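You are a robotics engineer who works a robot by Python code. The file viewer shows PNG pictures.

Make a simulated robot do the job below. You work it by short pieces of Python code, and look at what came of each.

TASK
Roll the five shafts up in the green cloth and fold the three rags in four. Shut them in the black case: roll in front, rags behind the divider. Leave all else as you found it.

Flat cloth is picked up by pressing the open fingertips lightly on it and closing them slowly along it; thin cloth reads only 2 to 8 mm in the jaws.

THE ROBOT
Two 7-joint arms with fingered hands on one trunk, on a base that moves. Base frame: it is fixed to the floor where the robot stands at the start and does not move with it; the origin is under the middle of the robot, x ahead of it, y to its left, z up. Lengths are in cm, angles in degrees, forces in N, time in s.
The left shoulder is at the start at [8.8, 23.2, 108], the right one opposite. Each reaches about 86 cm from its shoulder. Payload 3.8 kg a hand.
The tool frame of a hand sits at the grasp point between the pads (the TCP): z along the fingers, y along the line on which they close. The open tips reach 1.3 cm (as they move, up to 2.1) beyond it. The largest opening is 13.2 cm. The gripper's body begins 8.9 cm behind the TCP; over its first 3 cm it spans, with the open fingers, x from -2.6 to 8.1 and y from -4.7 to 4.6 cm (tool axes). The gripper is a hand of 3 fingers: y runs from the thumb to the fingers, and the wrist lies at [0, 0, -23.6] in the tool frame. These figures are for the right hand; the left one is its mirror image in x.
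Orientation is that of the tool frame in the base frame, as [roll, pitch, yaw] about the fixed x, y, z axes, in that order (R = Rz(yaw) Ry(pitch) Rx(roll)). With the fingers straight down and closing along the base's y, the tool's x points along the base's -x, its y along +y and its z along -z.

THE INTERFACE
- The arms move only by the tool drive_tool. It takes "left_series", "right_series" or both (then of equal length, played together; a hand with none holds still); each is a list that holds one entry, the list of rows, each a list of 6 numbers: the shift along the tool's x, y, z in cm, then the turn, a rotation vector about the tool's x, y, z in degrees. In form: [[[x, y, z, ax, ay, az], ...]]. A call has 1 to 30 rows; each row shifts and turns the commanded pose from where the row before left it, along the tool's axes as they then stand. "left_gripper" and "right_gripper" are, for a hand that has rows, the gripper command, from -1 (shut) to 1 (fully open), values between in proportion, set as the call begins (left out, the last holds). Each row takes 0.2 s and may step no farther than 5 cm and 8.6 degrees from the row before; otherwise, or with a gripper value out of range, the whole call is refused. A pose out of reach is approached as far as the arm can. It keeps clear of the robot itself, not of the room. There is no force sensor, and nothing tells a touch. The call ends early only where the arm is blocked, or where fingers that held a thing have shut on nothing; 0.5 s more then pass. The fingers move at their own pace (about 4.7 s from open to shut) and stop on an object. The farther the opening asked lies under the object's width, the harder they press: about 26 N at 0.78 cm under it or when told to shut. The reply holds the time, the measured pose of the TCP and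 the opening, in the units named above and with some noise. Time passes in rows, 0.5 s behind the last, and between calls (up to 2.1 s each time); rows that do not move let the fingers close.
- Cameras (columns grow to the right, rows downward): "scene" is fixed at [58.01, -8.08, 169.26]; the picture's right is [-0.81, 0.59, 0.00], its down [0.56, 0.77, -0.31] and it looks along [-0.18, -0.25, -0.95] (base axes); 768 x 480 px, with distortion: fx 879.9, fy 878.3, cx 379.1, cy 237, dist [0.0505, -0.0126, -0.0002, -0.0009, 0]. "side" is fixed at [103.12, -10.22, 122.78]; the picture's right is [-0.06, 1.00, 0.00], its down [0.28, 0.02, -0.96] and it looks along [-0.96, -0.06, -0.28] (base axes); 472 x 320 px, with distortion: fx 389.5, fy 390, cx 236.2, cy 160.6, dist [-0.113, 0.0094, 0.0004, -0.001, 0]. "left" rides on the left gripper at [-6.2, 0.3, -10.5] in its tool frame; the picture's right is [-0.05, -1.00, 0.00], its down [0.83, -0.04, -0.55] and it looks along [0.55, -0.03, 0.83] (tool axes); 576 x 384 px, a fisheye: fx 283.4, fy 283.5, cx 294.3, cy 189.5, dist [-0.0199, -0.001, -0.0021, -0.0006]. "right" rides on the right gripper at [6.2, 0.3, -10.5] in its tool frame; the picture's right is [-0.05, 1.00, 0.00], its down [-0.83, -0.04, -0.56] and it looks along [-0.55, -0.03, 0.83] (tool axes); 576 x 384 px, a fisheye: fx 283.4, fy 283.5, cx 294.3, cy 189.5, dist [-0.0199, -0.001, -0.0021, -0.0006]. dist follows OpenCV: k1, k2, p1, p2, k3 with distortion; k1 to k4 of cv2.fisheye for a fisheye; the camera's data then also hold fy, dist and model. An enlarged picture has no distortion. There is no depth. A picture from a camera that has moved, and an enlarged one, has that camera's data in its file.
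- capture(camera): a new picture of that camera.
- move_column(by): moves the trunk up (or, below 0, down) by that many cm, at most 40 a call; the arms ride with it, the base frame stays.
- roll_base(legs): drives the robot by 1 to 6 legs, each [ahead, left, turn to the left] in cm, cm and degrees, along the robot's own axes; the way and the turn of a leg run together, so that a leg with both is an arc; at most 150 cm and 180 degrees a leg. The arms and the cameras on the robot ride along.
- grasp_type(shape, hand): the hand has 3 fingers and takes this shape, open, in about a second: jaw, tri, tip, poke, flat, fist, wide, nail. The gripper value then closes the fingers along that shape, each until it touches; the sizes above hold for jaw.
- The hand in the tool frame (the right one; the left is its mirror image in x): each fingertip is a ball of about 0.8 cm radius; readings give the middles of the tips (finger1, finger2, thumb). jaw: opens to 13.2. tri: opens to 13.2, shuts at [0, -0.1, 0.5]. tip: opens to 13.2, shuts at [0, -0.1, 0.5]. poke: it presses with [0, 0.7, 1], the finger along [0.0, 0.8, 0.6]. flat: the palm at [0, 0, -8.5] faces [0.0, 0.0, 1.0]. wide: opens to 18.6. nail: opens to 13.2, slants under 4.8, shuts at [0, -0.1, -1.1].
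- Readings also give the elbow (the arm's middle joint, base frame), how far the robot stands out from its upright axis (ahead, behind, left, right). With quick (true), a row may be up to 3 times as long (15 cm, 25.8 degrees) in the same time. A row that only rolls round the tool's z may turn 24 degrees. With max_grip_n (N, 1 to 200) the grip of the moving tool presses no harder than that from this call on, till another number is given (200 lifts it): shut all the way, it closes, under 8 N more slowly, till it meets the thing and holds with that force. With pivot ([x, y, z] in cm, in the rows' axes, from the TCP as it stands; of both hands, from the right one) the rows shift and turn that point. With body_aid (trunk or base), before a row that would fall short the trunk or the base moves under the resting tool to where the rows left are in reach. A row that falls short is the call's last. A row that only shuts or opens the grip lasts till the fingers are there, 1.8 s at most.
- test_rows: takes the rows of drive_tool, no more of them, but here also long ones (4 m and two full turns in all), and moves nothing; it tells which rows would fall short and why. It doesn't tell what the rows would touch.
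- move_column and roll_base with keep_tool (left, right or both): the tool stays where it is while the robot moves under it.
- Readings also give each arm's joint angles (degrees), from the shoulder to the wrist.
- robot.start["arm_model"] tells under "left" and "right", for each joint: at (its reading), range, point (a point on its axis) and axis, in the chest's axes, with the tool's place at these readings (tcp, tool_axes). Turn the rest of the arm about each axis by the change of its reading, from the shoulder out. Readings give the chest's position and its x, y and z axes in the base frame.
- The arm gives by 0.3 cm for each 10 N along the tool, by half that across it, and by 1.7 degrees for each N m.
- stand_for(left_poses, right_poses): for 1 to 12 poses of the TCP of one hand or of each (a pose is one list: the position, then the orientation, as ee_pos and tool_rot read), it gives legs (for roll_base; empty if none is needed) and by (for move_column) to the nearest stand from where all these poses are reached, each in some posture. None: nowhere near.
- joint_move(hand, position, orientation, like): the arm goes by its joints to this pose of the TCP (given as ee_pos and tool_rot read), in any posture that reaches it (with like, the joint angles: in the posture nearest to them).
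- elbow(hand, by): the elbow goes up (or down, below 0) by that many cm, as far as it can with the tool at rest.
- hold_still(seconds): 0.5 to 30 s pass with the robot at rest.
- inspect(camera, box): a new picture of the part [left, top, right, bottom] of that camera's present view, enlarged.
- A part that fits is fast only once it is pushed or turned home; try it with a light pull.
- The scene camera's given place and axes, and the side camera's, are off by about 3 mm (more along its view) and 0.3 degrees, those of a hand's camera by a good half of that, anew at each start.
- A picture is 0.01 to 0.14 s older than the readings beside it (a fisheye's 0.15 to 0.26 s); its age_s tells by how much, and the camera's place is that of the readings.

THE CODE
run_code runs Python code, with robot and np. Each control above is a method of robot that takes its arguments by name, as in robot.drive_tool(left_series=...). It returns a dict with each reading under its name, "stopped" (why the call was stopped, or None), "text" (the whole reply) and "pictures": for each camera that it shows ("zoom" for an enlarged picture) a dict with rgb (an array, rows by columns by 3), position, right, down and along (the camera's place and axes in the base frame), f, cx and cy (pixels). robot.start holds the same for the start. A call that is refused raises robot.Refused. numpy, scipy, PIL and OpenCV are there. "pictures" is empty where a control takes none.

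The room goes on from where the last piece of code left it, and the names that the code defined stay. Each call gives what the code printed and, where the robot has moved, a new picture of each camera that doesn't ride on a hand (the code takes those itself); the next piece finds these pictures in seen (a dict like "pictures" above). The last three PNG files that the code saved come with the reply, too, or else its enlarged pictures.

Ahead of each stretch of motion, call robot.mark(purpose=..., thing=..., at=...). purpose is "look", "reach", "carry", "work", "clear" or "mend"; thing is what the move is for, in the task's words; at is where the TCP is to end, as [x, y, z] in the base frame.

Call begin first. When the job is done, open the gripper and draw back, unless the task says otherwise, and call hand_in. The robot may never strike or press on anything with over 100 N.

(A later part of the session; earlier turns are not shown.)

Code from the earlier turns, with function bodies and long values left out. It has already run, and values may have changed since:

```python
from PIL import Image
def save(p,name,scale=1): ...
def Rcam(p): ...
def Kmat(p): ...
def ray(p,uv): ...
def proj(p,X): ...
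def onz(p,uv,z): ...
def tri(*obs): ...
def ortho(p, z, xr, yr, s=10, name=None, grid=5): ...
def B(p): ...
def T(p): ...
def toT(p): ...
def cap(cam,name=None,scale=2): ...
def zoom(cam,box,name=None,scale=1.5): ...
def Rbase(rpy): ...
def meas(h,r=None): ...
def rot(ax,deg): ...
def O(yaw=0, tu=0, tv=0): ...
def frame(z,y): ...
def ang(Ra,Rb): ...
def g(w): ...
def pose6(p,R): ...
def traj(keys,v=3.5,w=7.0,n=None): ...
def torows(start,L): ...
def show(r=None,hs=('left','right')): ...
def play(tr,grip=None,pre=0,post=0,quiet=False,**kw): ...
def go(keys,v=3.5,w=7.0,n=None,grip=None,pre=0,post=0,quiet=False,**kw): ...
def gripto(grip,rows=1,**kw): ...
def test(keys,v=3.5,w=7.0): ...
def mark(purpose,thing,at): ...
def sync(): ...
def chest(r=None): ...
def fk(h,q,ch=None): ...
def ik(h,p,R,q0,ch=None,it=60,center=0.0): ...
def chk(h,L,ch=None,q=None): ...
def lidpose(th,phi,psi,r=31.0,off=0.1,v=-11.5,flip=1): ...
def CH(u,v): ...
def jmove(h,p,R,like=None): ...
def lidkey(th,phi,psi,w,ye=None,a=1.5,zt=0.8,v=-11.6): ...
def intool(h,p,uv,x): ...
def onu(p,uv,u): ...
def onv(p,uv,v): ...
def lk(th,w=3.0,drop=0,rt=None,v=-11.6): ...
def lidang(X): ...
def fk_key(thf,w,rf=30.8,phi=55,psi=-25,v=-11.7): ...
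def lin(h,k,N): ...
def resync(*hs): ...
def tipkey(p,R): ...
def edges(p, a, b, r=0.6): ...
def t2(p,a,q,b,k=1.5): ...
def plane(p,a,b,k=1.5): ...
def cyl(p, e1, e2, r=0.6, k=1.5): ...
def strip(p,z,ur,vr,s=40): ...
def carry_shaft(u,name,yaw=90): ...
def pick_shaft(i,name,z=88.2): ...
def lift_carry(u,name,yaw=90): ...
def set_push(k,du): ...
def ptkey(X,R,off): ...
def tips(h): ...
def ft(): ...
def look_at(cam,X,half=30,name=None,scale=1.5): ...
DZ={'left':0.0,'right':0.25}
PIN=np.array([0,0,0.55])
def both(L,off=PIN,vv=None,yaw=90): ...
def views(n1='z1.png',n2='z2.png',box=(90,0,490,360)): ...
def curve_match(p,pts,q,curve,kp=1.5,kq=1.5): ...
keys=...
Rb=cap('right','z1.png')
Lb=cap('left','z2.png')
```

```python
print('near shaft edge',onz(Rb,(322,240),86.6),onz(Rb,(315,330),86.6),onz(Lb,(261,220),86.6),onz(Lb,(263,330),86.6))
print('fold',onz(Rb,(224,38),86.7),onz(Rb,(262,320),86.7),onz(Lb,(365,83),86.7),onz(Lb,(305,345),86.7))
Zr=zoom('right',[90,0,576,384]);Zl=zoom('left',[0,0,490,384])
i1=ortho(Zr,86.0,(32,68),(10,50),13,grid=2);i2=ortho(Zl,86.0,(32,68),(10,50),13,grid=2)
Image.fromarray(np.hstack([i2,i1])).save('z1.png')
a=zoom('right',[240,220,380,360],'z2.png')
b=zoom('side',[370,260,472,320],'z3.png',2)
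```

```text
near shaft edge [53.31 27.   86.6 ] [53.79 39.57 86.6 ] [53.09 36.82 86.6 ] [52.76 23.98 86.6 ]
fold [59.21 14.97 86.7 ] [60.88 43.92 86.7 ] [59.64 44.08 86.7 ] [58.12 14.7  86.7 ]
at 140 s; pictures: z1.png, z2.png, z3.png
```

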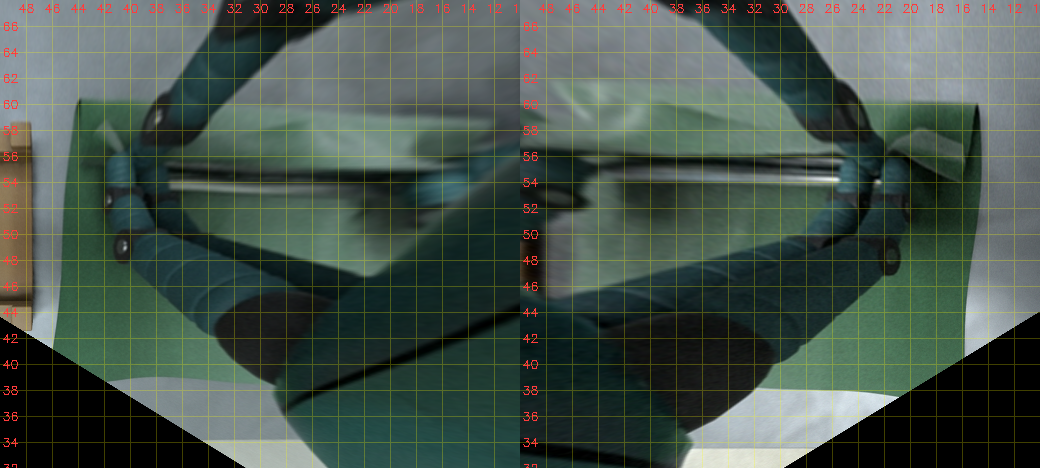

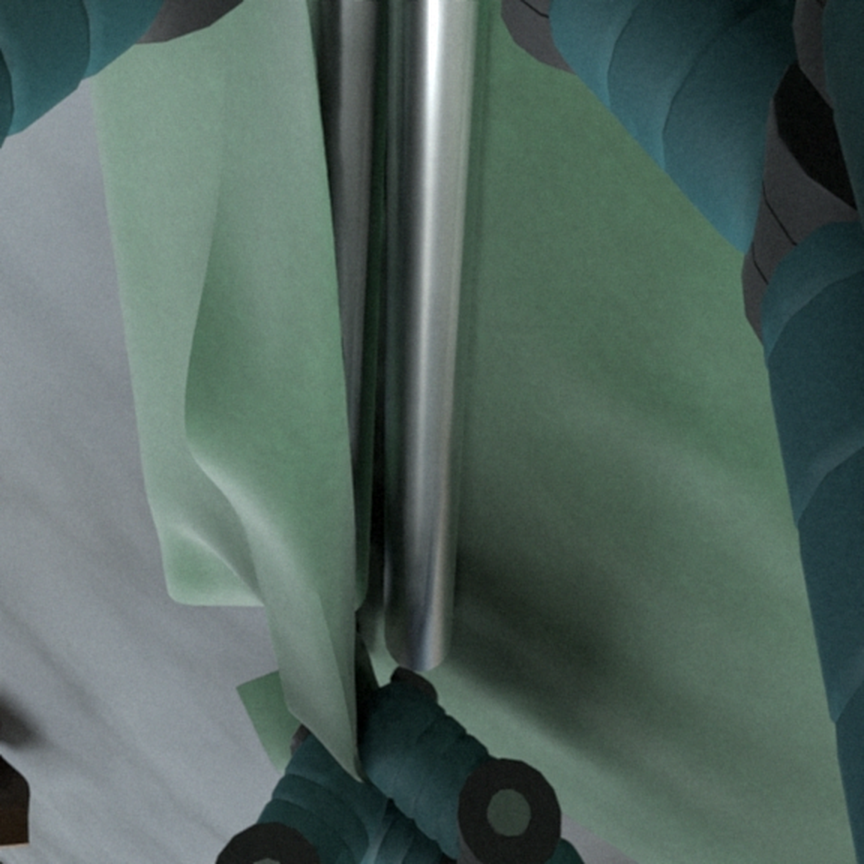

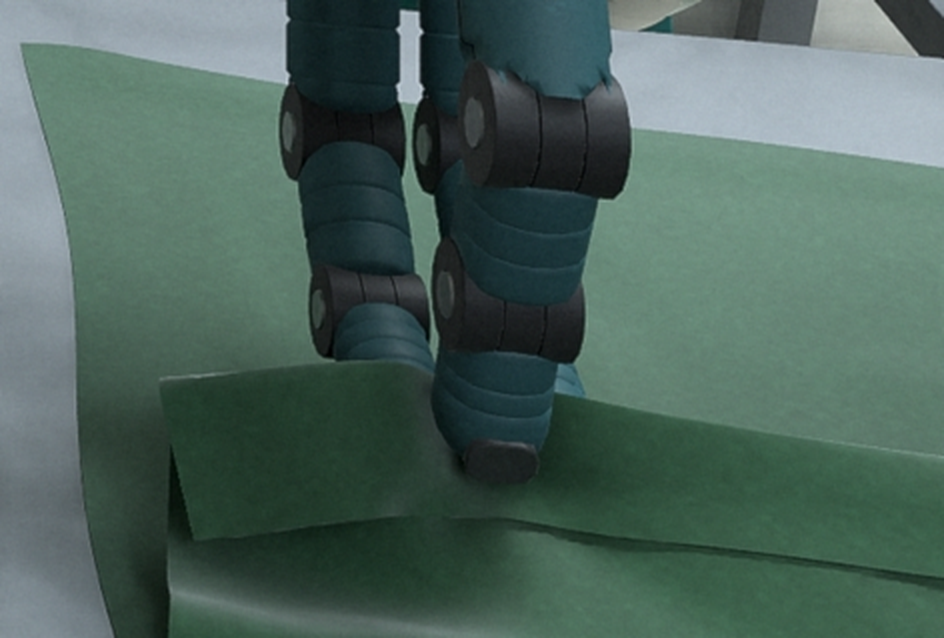

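```python
VV={'left':41.0,'right':20.7}
def thumbkey(h,u,z,t,w,v=None): return ptkey([u,VV[h] if v is None else v,z+DZ[h]],O(90,t),[0,-w/2-0.85,0.45])
keys={h:[ptkey([53.5,VV[h],88.1+DZ[h]],O(90,22),PIN)] for h in VV}
go(keys,v=0.4,w=5,quiet=True)
keys={h:[thumbkey(h,55.6,88.75,14,3.0)] for h in VV}
mark('clear','the green cloth',keys['left'][0][0])
go(keys,n=[6],grip={'left':3.0,'right':3.0})
Rb=cap('right','z1.png');Lb=cap('left','z2.png')
b=zoom('side',[370,260,472,320],'z3.png',2)
```

```text
left p [53.23 40.99 88.64] err [ 0.01 -0.01  0.02] aerr 0.0 w 2.92 q [140.5, 60.9, -106.0, 116.0, -85.5, 65.9, 82.0] elb [ 38.  68. 122.]
right p [53.2  20.75 88.84] err [-0.01  0.05 -0.03] aerr 0.1 w 3.1 q [127.6, 61.5, -89.0, 115.6, -90.7, 77.0, 82.3] elb [ 39.  -8. 117.]
t 142.8 stopped None chest [  7.45  30.77 106.45]
at 143 s; pictures: scene, side, z1.png, z2.png, z3.png
```

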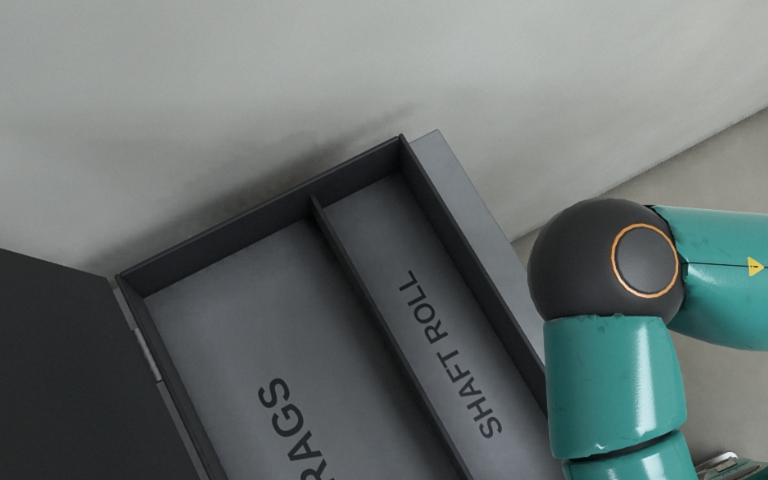

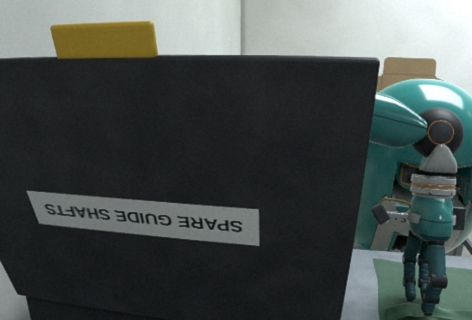

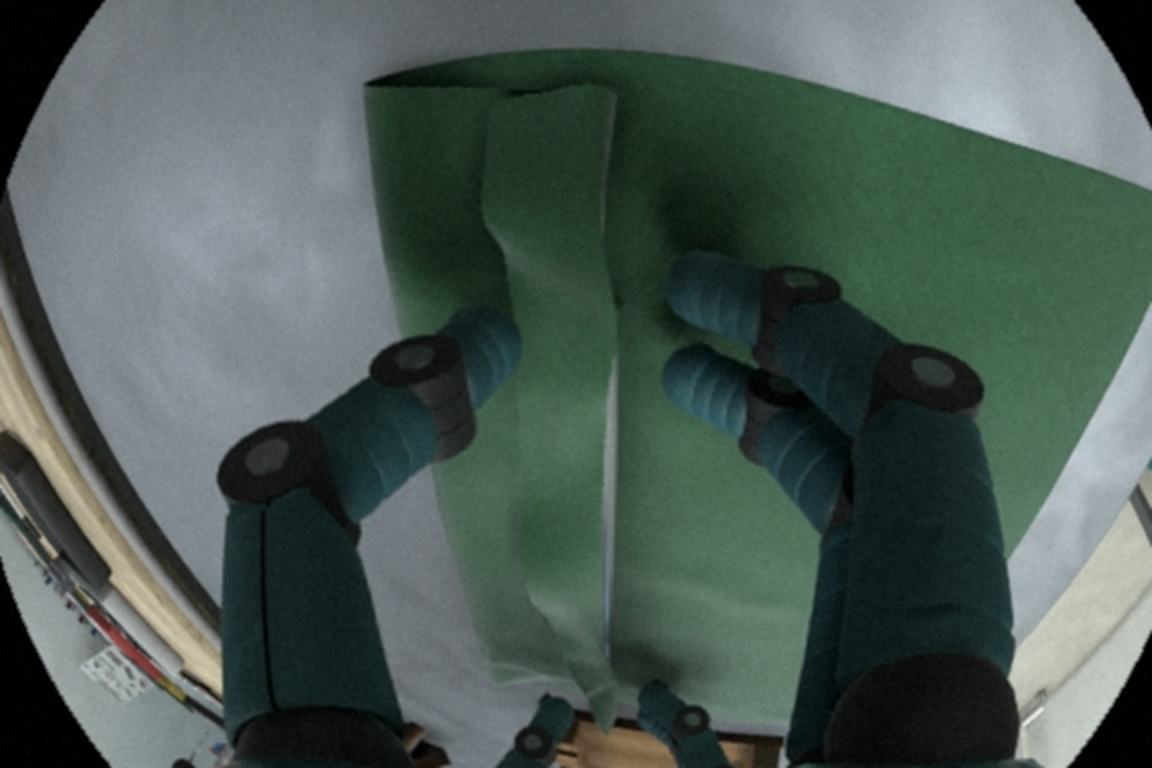

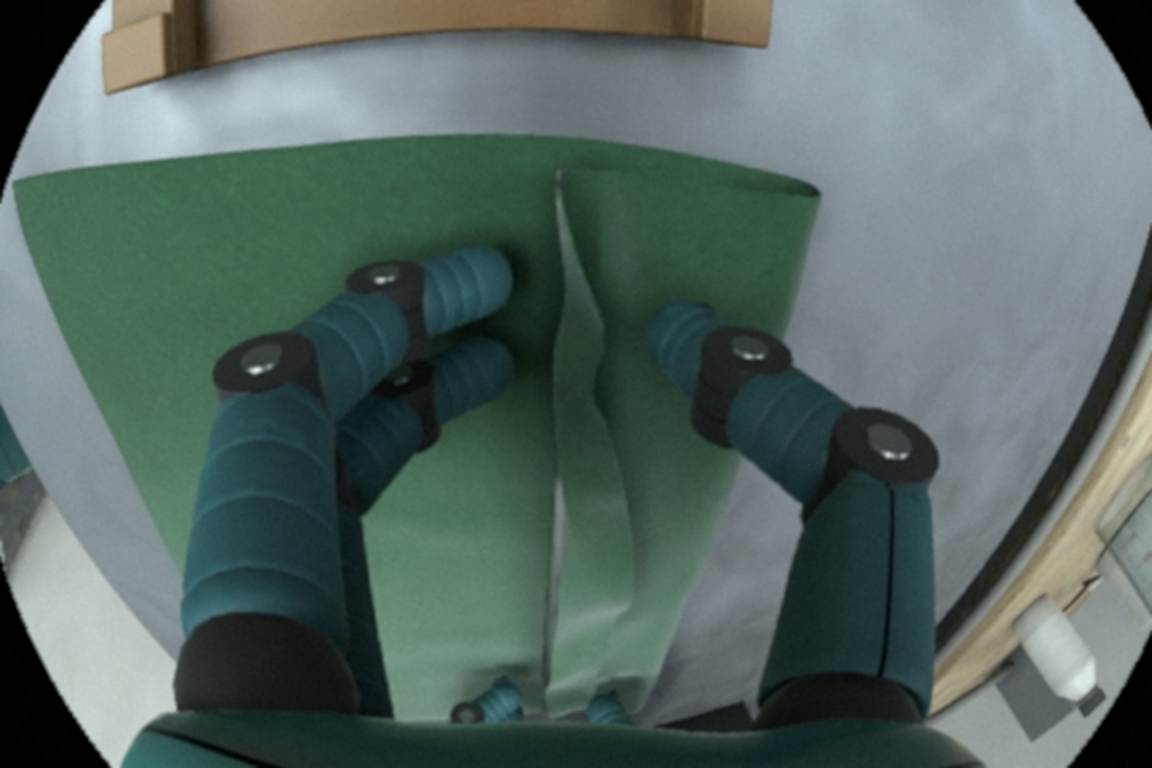

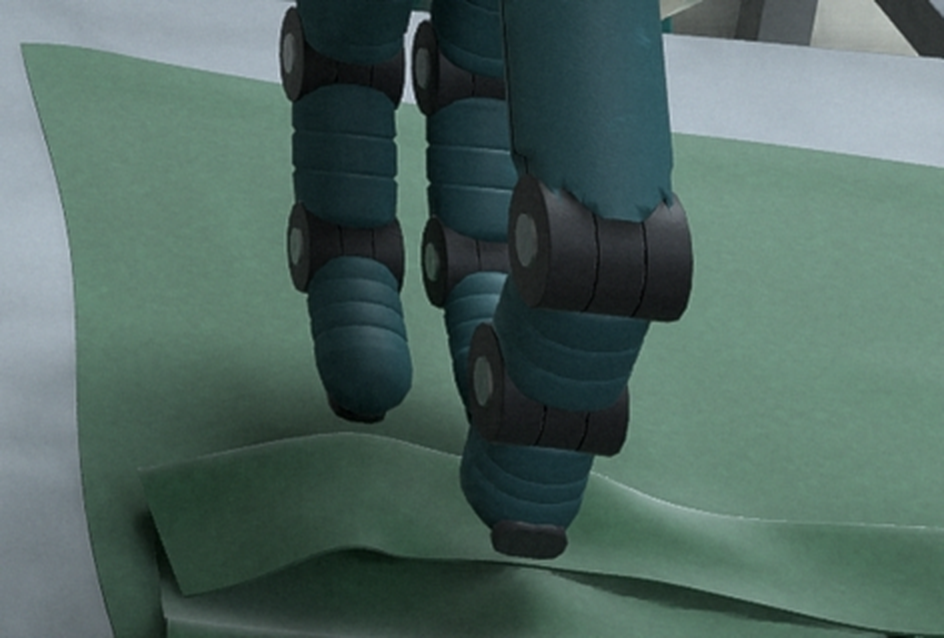

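```python
V2={'left':37.6,'right':22.6}
pts=[(55.9,88.75,10),(55.4,88.2,8),(53.9,88.15,5),(52.8,87.8,2),(52.0,87.15,0),(50.4,87.05,0)]
keys={h:[thumbkey(h,u,z,t,3.0,V2[h]) for u,z,t in pts] for h in V2}
mark('work','the hem of the green cloth',keys['left'][-1][0])
go(keys,v=[1.0,0.5,0.6,0.6,0.6,0.7])
Rb=cap('right','z1.png');Lb=cap('left','z2.png')
b=zoom('side',[370,260,472,320],'z3.png',2)
```

```text
left p [48.11 37.53 87.52] err [ 0.06 -0.07  0.02] aerr 0.3 w 2.92 q [138.4, 55.0, -102.8, 111.9, -71.1, 69.5, 79.0] elb [ 40.  65. 121.]
right p [48.03 22.63 87.7 ] err [-0.02  0.03 -0.05] aerr 0.1 w 3.1 q [126.3, 57.9, -87.4, 112.8, -77.3, 80.1, 80.4] elb [ 40.  -6. 116.]
t 146.5 stopped None chest [  7.44  30.77 106.42]
at 147 s; pictures: scene, side, z1.png, z2.png, z3.png
```

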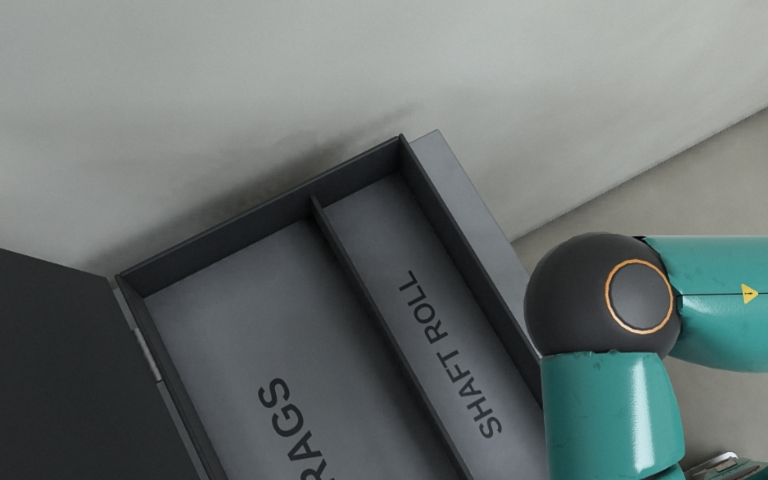

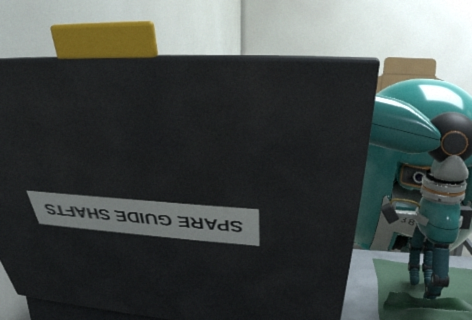

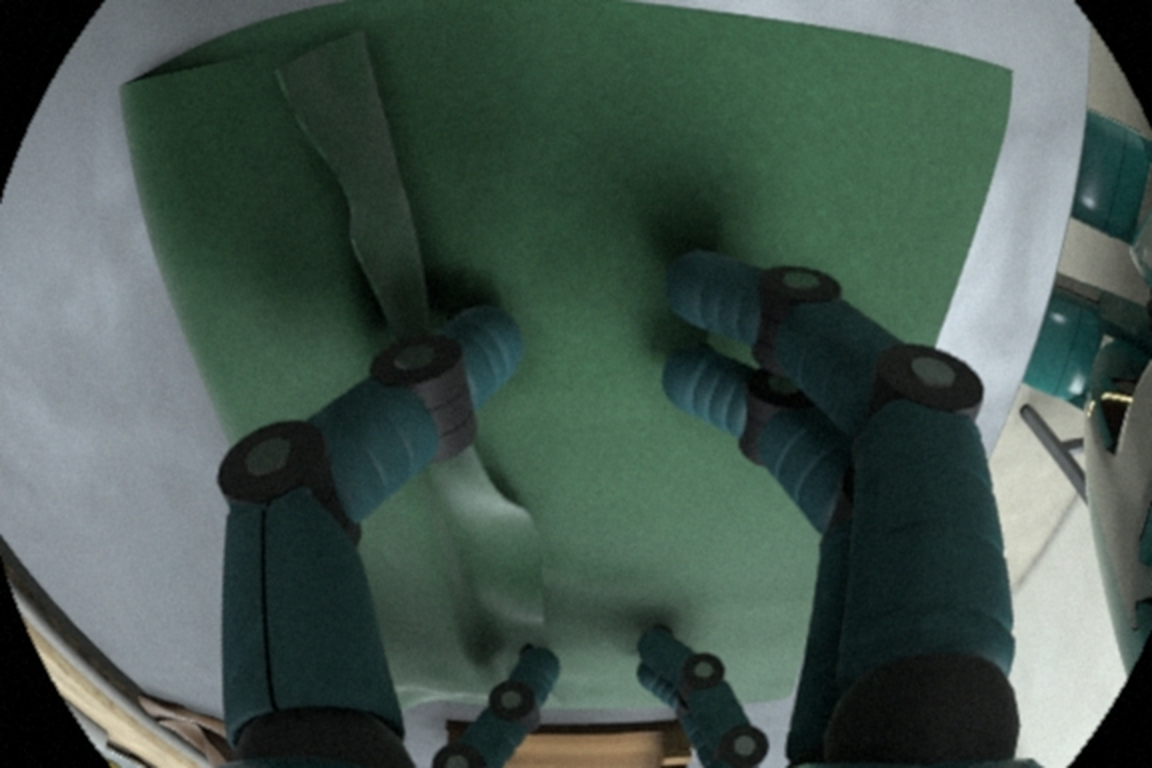

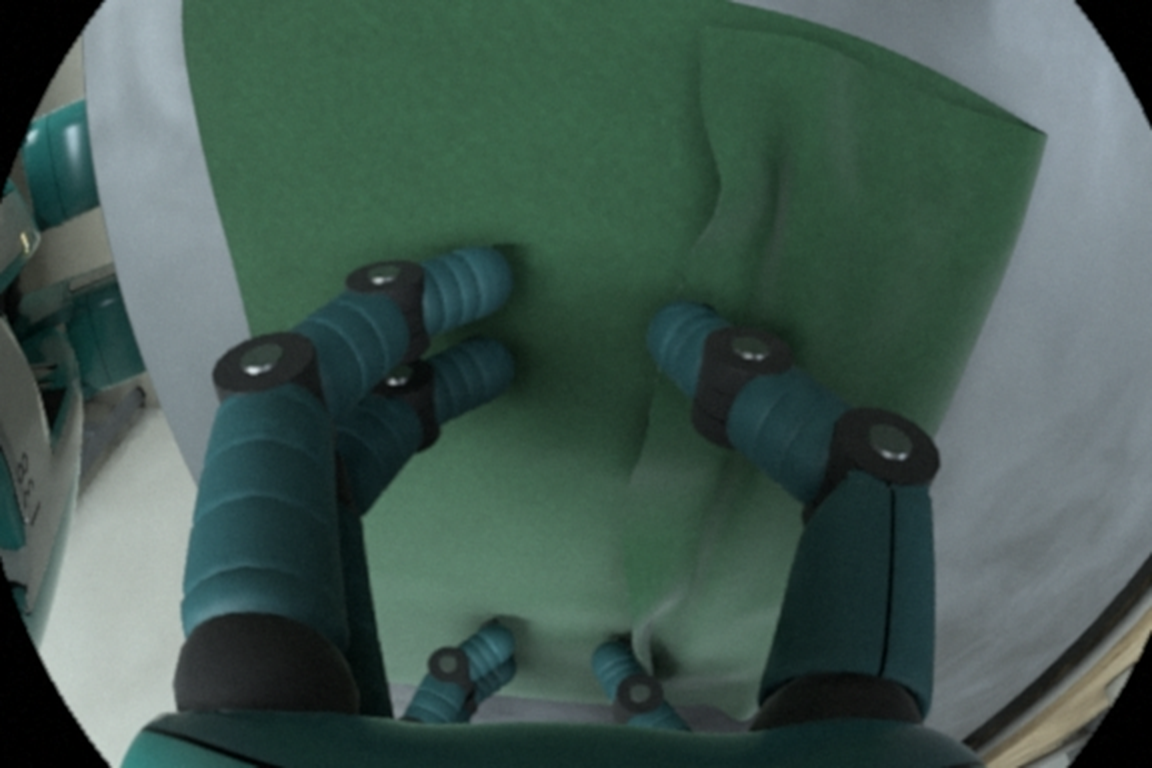

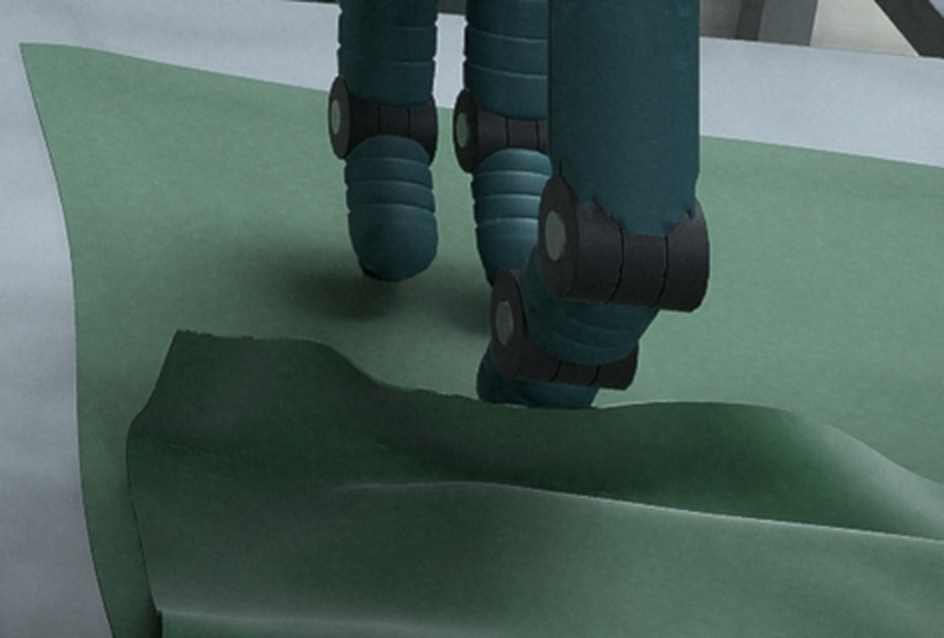

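```python
Zr=zoom('right',[90,0,576,384]);Zl=zoom('left',[0,0,490,384])
i1=ortho(Zr,86.0,(32,64),(10,50),14,grid=2);i2=ortho(Zl,86.0,(32,64),(10,50),14,grid=2)
Image.fromarray(np.hstack([i2,i1])).save('z1.png')
print([onz(Rb,uv,86.0) for uv in ((506,35),(497,90),(481,135),(470,168))])
print([onz(Lb,uv,86.0) for uv in ((91,10),(101,70),(113,120),(124,165))])
```

```text
[array([36.97, 15.84, 86.  ]), array([37.19, 18.94, 86.  ]), array([37.75, 21.6 , 86.  ]), array([37.96, 23.69, 86.  ])]
[array([38.1 , 45.47, 86.  ]), array([38.51, 42.25, 86.  ]), array([38.8 , 39.55, 86.  ]), array([38.86, 36.91, 86.  ])]
at 147 s; pictures: z1.png
```

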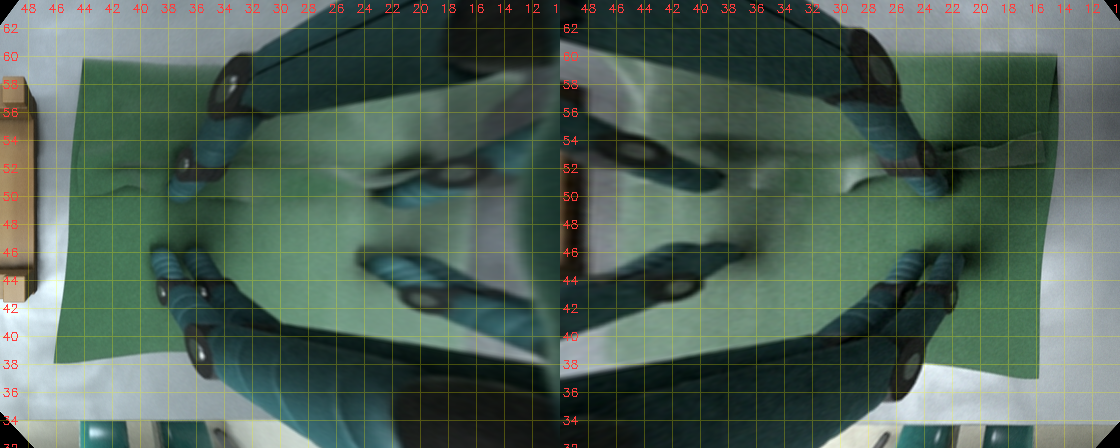

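```python
VV={'left':41.2,'right':20.0};UU={'left':41.8,'right':40.4}
keys={h:[([46,0.5*(VV[h]+V2[h]),89.0+DZ[h]],O(90)),([UU[h],VV[h],88.3+DZ[h]],O(90)),([UU[h],VV[h],87.03+DZ[h]],O(90))] for h in VV}
test(keys)
mark('reach','the near edge of the green cloth',keys['left'][-1][0])
go(keys,v=[1.5,1.8,0.5],grip={'left':3.7,'right':3.7})
Rb=cap('right','z1.png');Lb=cap('left','z2.png')
```

```text
3 rows: every row is in reach
left fingertips at the last pose, as now bent (base frame): [[44.7, 36.8, 86.4], [44.4, 34.5, 86.5], [49.2, 35.0, 86.6]]
right fingertips at the last pose, as now bent (base frame): [[40.2, 13.7, 86.7], [40.5, 16.1, 86.7], [45.0, 14.3, 86.8]]
left p [41.8  41.17 87.29] err [ 0.   -0.03  0.26] aerr 0.1 w 3.56 q [140.1, 63.3, -104.1, 128.0, -74.3, 67.4, 86.9] elb [ 37.  69. 122.]
right p [40.36 20.04 87.4 ] err [-0.04  0.04  0.12] aerr 0.2 w 3.71 q [127.2, 64.9, -87.9, 130.8, -78.3, 77.3, 91.2] elb [ 38.  -9. 117.]
t 148.7 stopped None chest [  7.34  30.76 106.56]
at 149 s; pictures: scene, side, z1.png, z2.png
```

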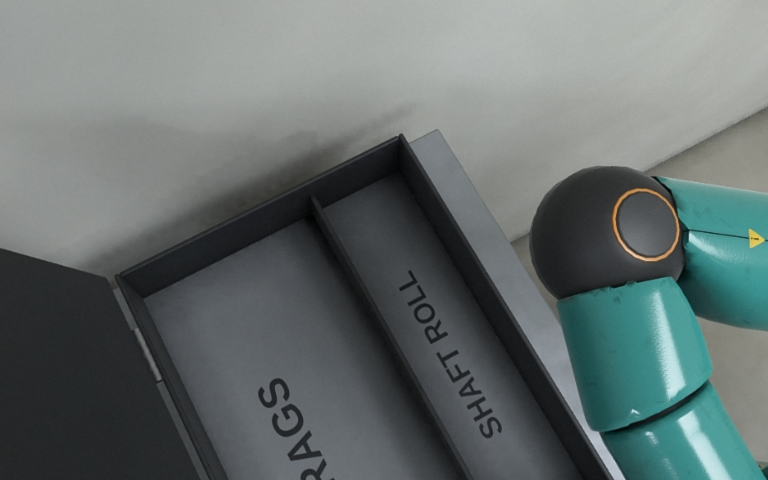

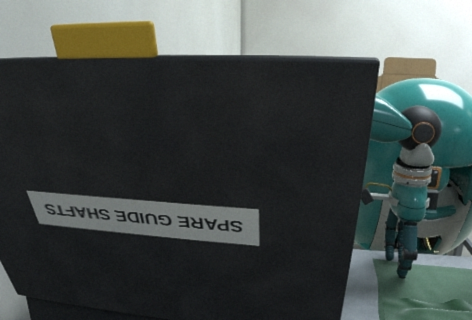

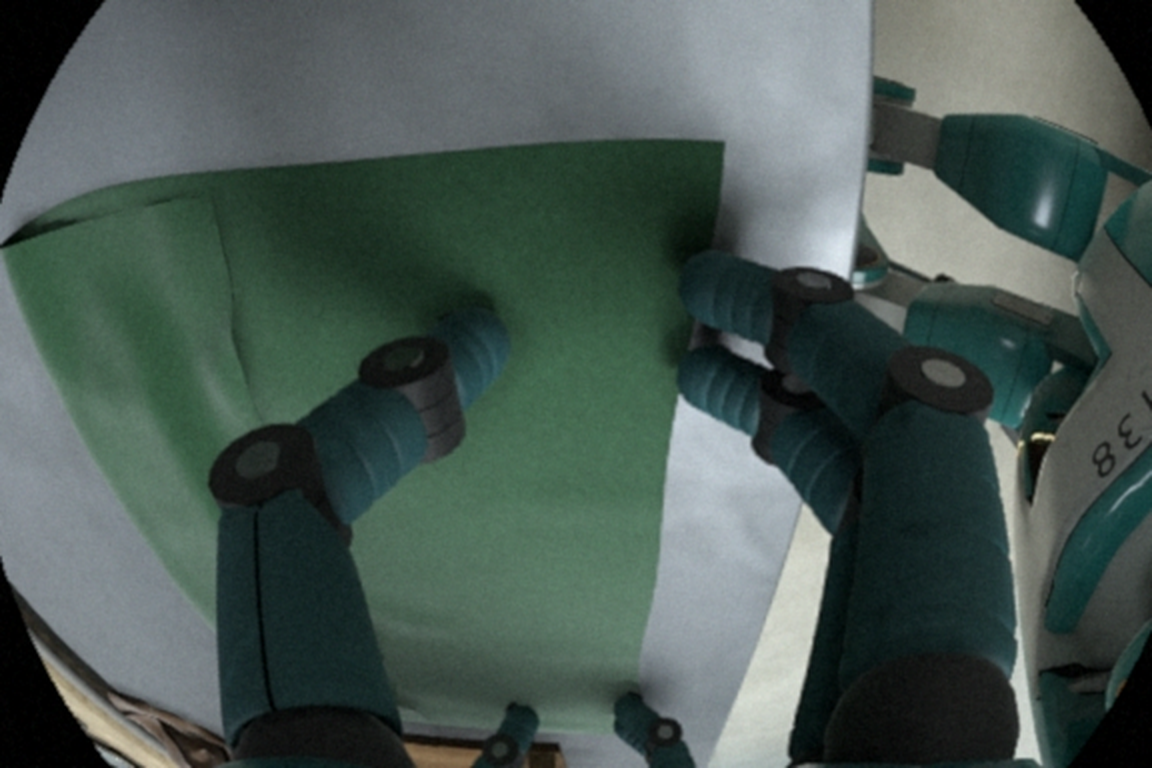

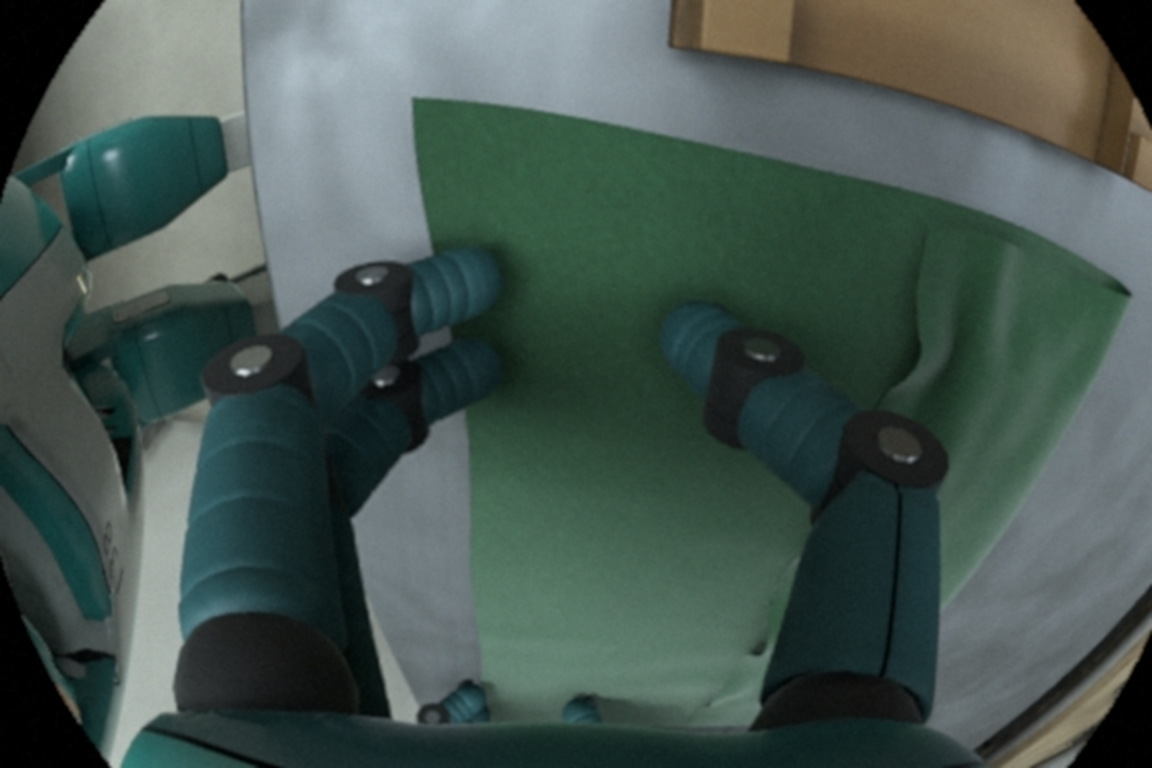

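```python
ds=(0.15,0.4,0.7,1.0,1.3,1.55,1.75,1.85,1.85,1.85)
tr={'left':[(np.array([41.8+d,41.2,87.08]),O(90)) for d in ds],'right':[(np.array([40.4+d,20,87.22]),O(90)) for d in ds]}
play(tr,grip={'left':0,'right':0},max_grip_n=6)
ft()
Rb=cap('right','z1.png');Lb=cap('left','z2.png')
```

```text
left p [43.7  41.11 87.31] err [ 0.05 -0.09  0.23] aerr 0.4 w 0.0 q [139.2, 62.8, -103.9, 124.4, -74.1, 68.0, 83.8] elb [ 38.  69. 121.]
right p [42.12 20.06 87.48] err [-0.13  0.06  0.26] aerr 0.2 w 0.0 q [126.6, 64.6, -87.7, 127.2, -78.1, 78.0, 88.0] elb [ 38.  -9. 117.]
t 151.2 stopped None chest [  7.32  30.77 106.55]
left [[-1.24, 0.69, 0.47], [1.19, 0.62, 0.52], [0.03, -0.59, 0.54]]
right [[1.22, 0.32, 0.57], [-1.23, 0.51, 0.61], [0.01, -0.87, 0.57]]
at 151 s; pictures: scene, side, z1.png, z2.png
```

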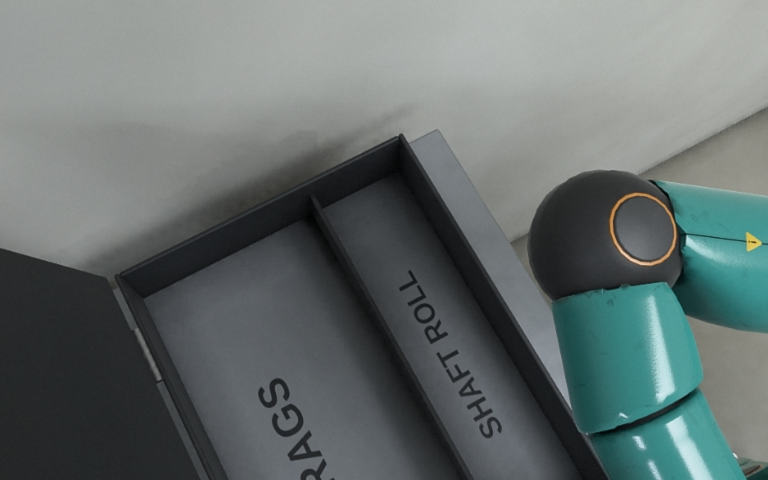

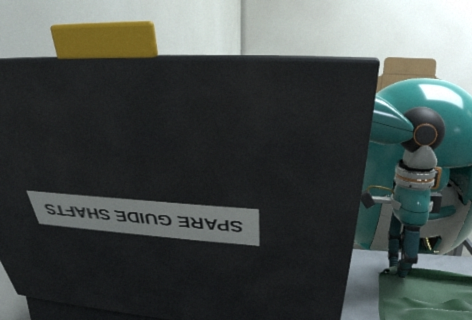

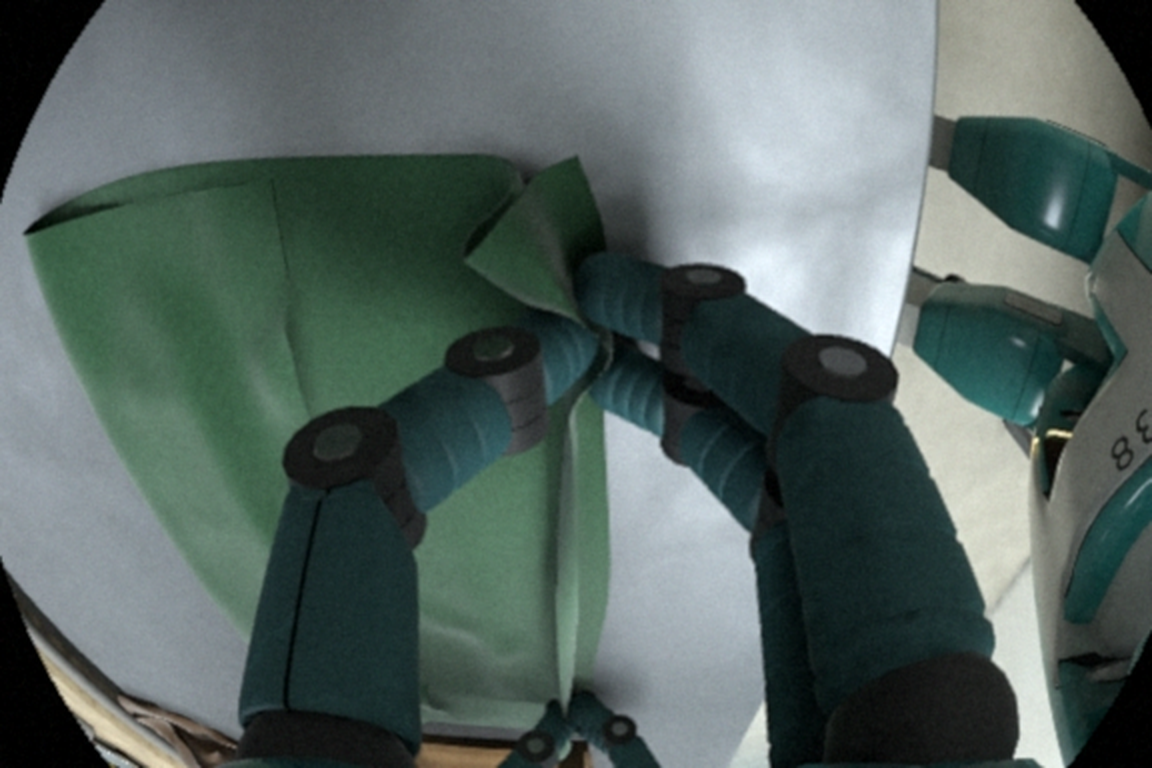

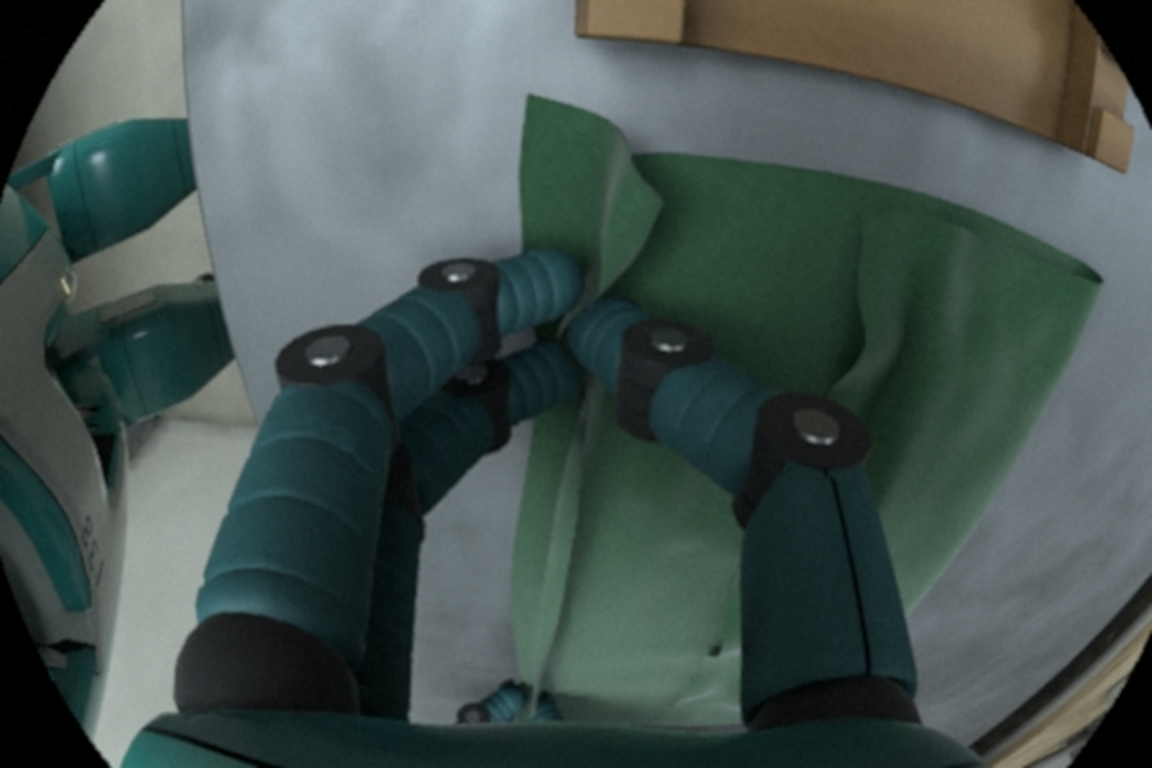

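```python
pl=[(45.2,90.3,0),(49,94.0,0),(53.5,95.0,-3),(58,92.8,-8),(61.0,89.0,-12)]
pr=[(43.8,90.8,0),(48.2,95.0,0),(53.5,96.2,-3),(58.7,93.6,-8),(62.3,89.2,-12)]
keys={'left':[ptkey([u,41.2,z],O(90,t),PIN) for u,z,t in pl],'right':[ptkey([u,20,z+0.2],O(90,t),PIN) for u,z,t in pr]}
test(keys)
mark('work','the green cloth, round the shafts',keys['left'][-1][0])
go(keys,v=[1.0,1.4,1.4,1.3,1.0])
ft()
Rb=cap('right','z1.png');Lb=cap('left','z2.png')
b=zoom('side',[370,250,472,320],'z3.png',2)
```

```text
8 rows: every row is in reach
left fingertips at the last pose, as now bent (base frame): [[65.4, 34.1, 89.2], [65.2, 31.7, 89.2], [66.5, 32.8, 88.9]]
right fingertips at the last pose, as now bent (base frame): [[63.8, 10.6, 89.4], [64.0, 13.0, 89.4], [65.2, 11.6, 89.2]]
left p [61.18 41.16 89.48] err [ 0.07 -0.04 -0.06] aerr 0.3 w 0.0 q [130.1, 44.1, -99.5, 64.4, -58.8, 90.0, 43.5] elb [ 43.  60. 116.]
right p [62.34 20.05 89.94] err [-0.08  0.05  0.  ] aerr 0.3 w 0.0 q [124.0, 42.1, -86.5, 58.8, -68.3, 97.4, 43.0] elb [ 43.   2. 113.]
t 156.5 stopped None chest [  7.43  30.74 106.44]
left [[-1.21, 0.68, 0.54], [1.19, 0.62, 0.52], [0.04, -0.64, 0.42]]
right [[1.19, 0.37, 0.47], [-1.23, 0.51, 0.61], [0.01, -0.87, 0.57]]
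at 158 s; pictures: scene, side, z1.png, z2.png, z3.png
```

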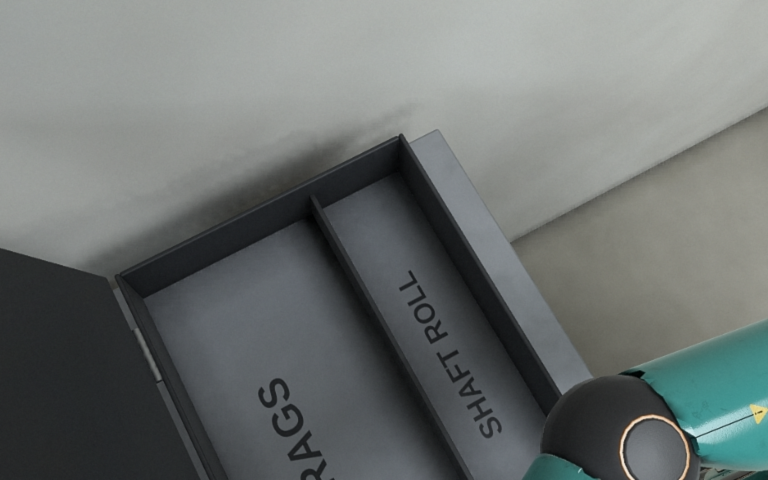

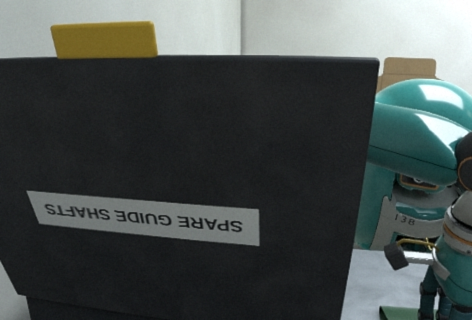

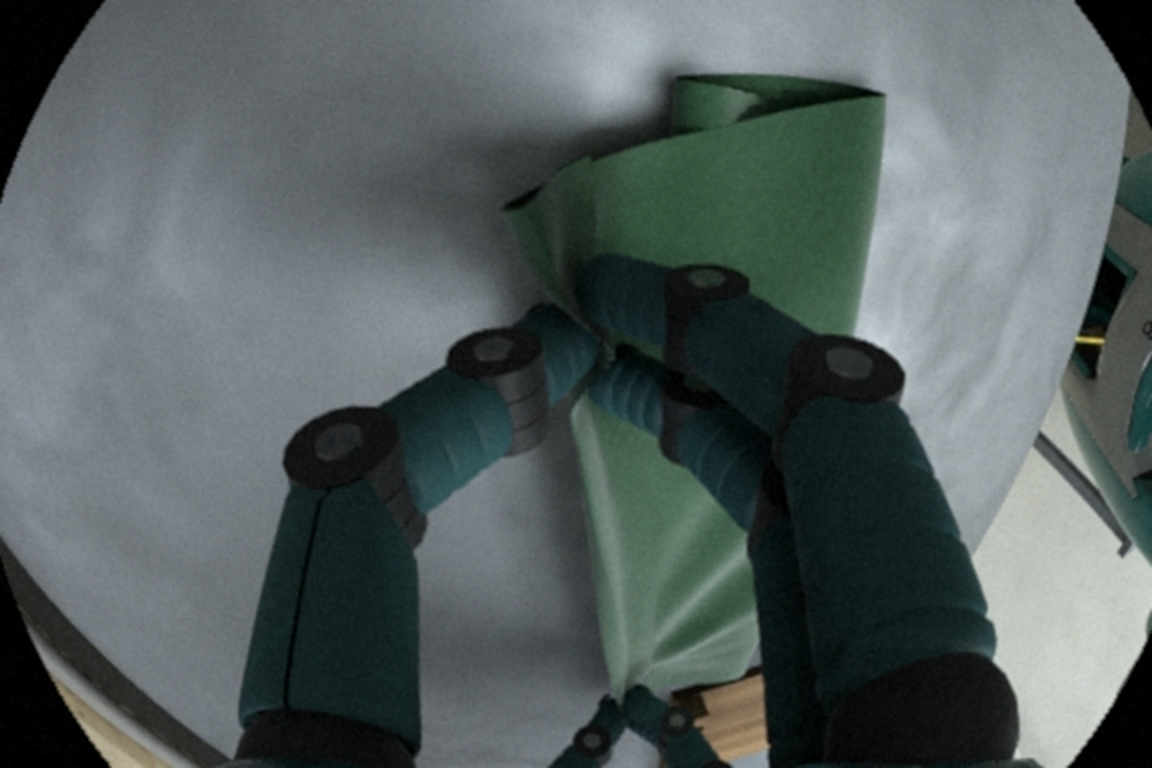

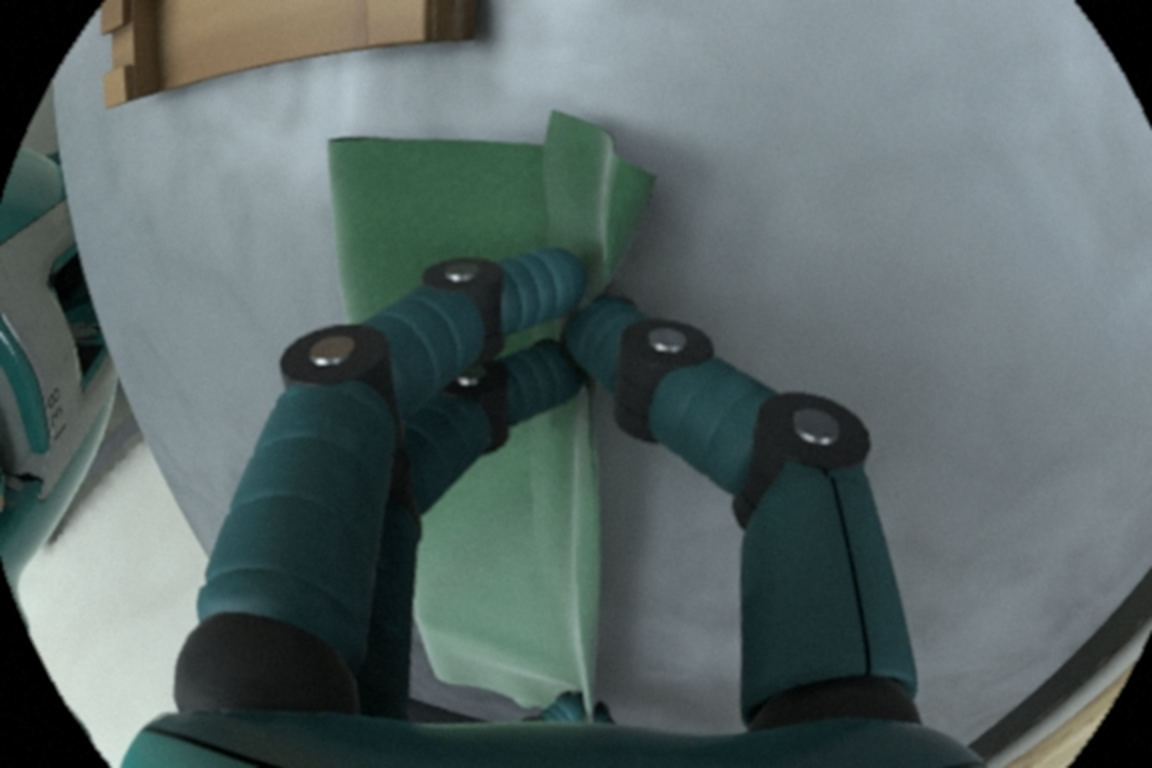

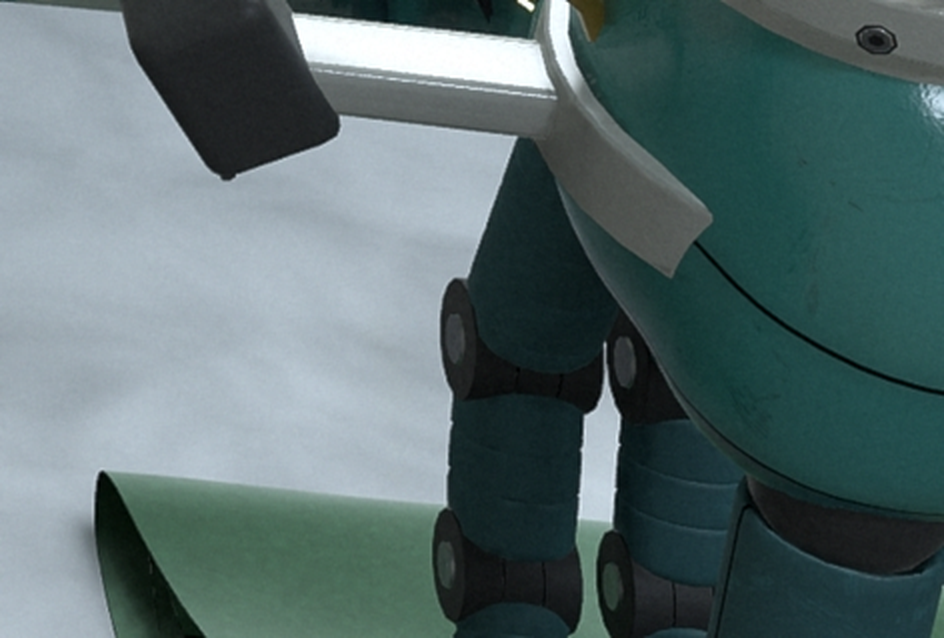

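```python
for z in (86.6,87.2):
    print('R near',onz(Rb,(442,48),z),onz(Rb,(428,165),z),'R far',onz(Rb,(337,39),z),'L near',onz(Lb,(165,70),z),onz(Lb,(173,158),z),onz(Lb,(208,300),z))
print('near fold right end',tri((Rb,(442,48)),(b,(103/2,472/2))))
zr=zoom('right',[240,10,470,150],'z1.png')
zl=zoom('left',[150,30,350,170],'z2.png')
a=zoom('right',[270,220,410,360],'z3.png')
```

```text
R near [52.4  14.82 86.6 ] [52.26 22.86 86.6 ] R far [59.17 14.68 86.6 ] L near [53.06 45.   86.6 ] [52.86 39.38 86.6 ] [52.91 24.12 86.6 ]
R near [52.92 14.77 87.2 ] [52.79 22.46 87.2 ] R far [59.39 14.65 87.2 ] L near [53.52 45.1  87.2 ] [53.32 39.74 87.2 ] [53.37 25.18 87.2 ]
near fold right end (array([52.79, 15.01, 86.85]), [0.26, 0.26])
at 158 s; pictures: z1.png, z2.png, z3.png
```

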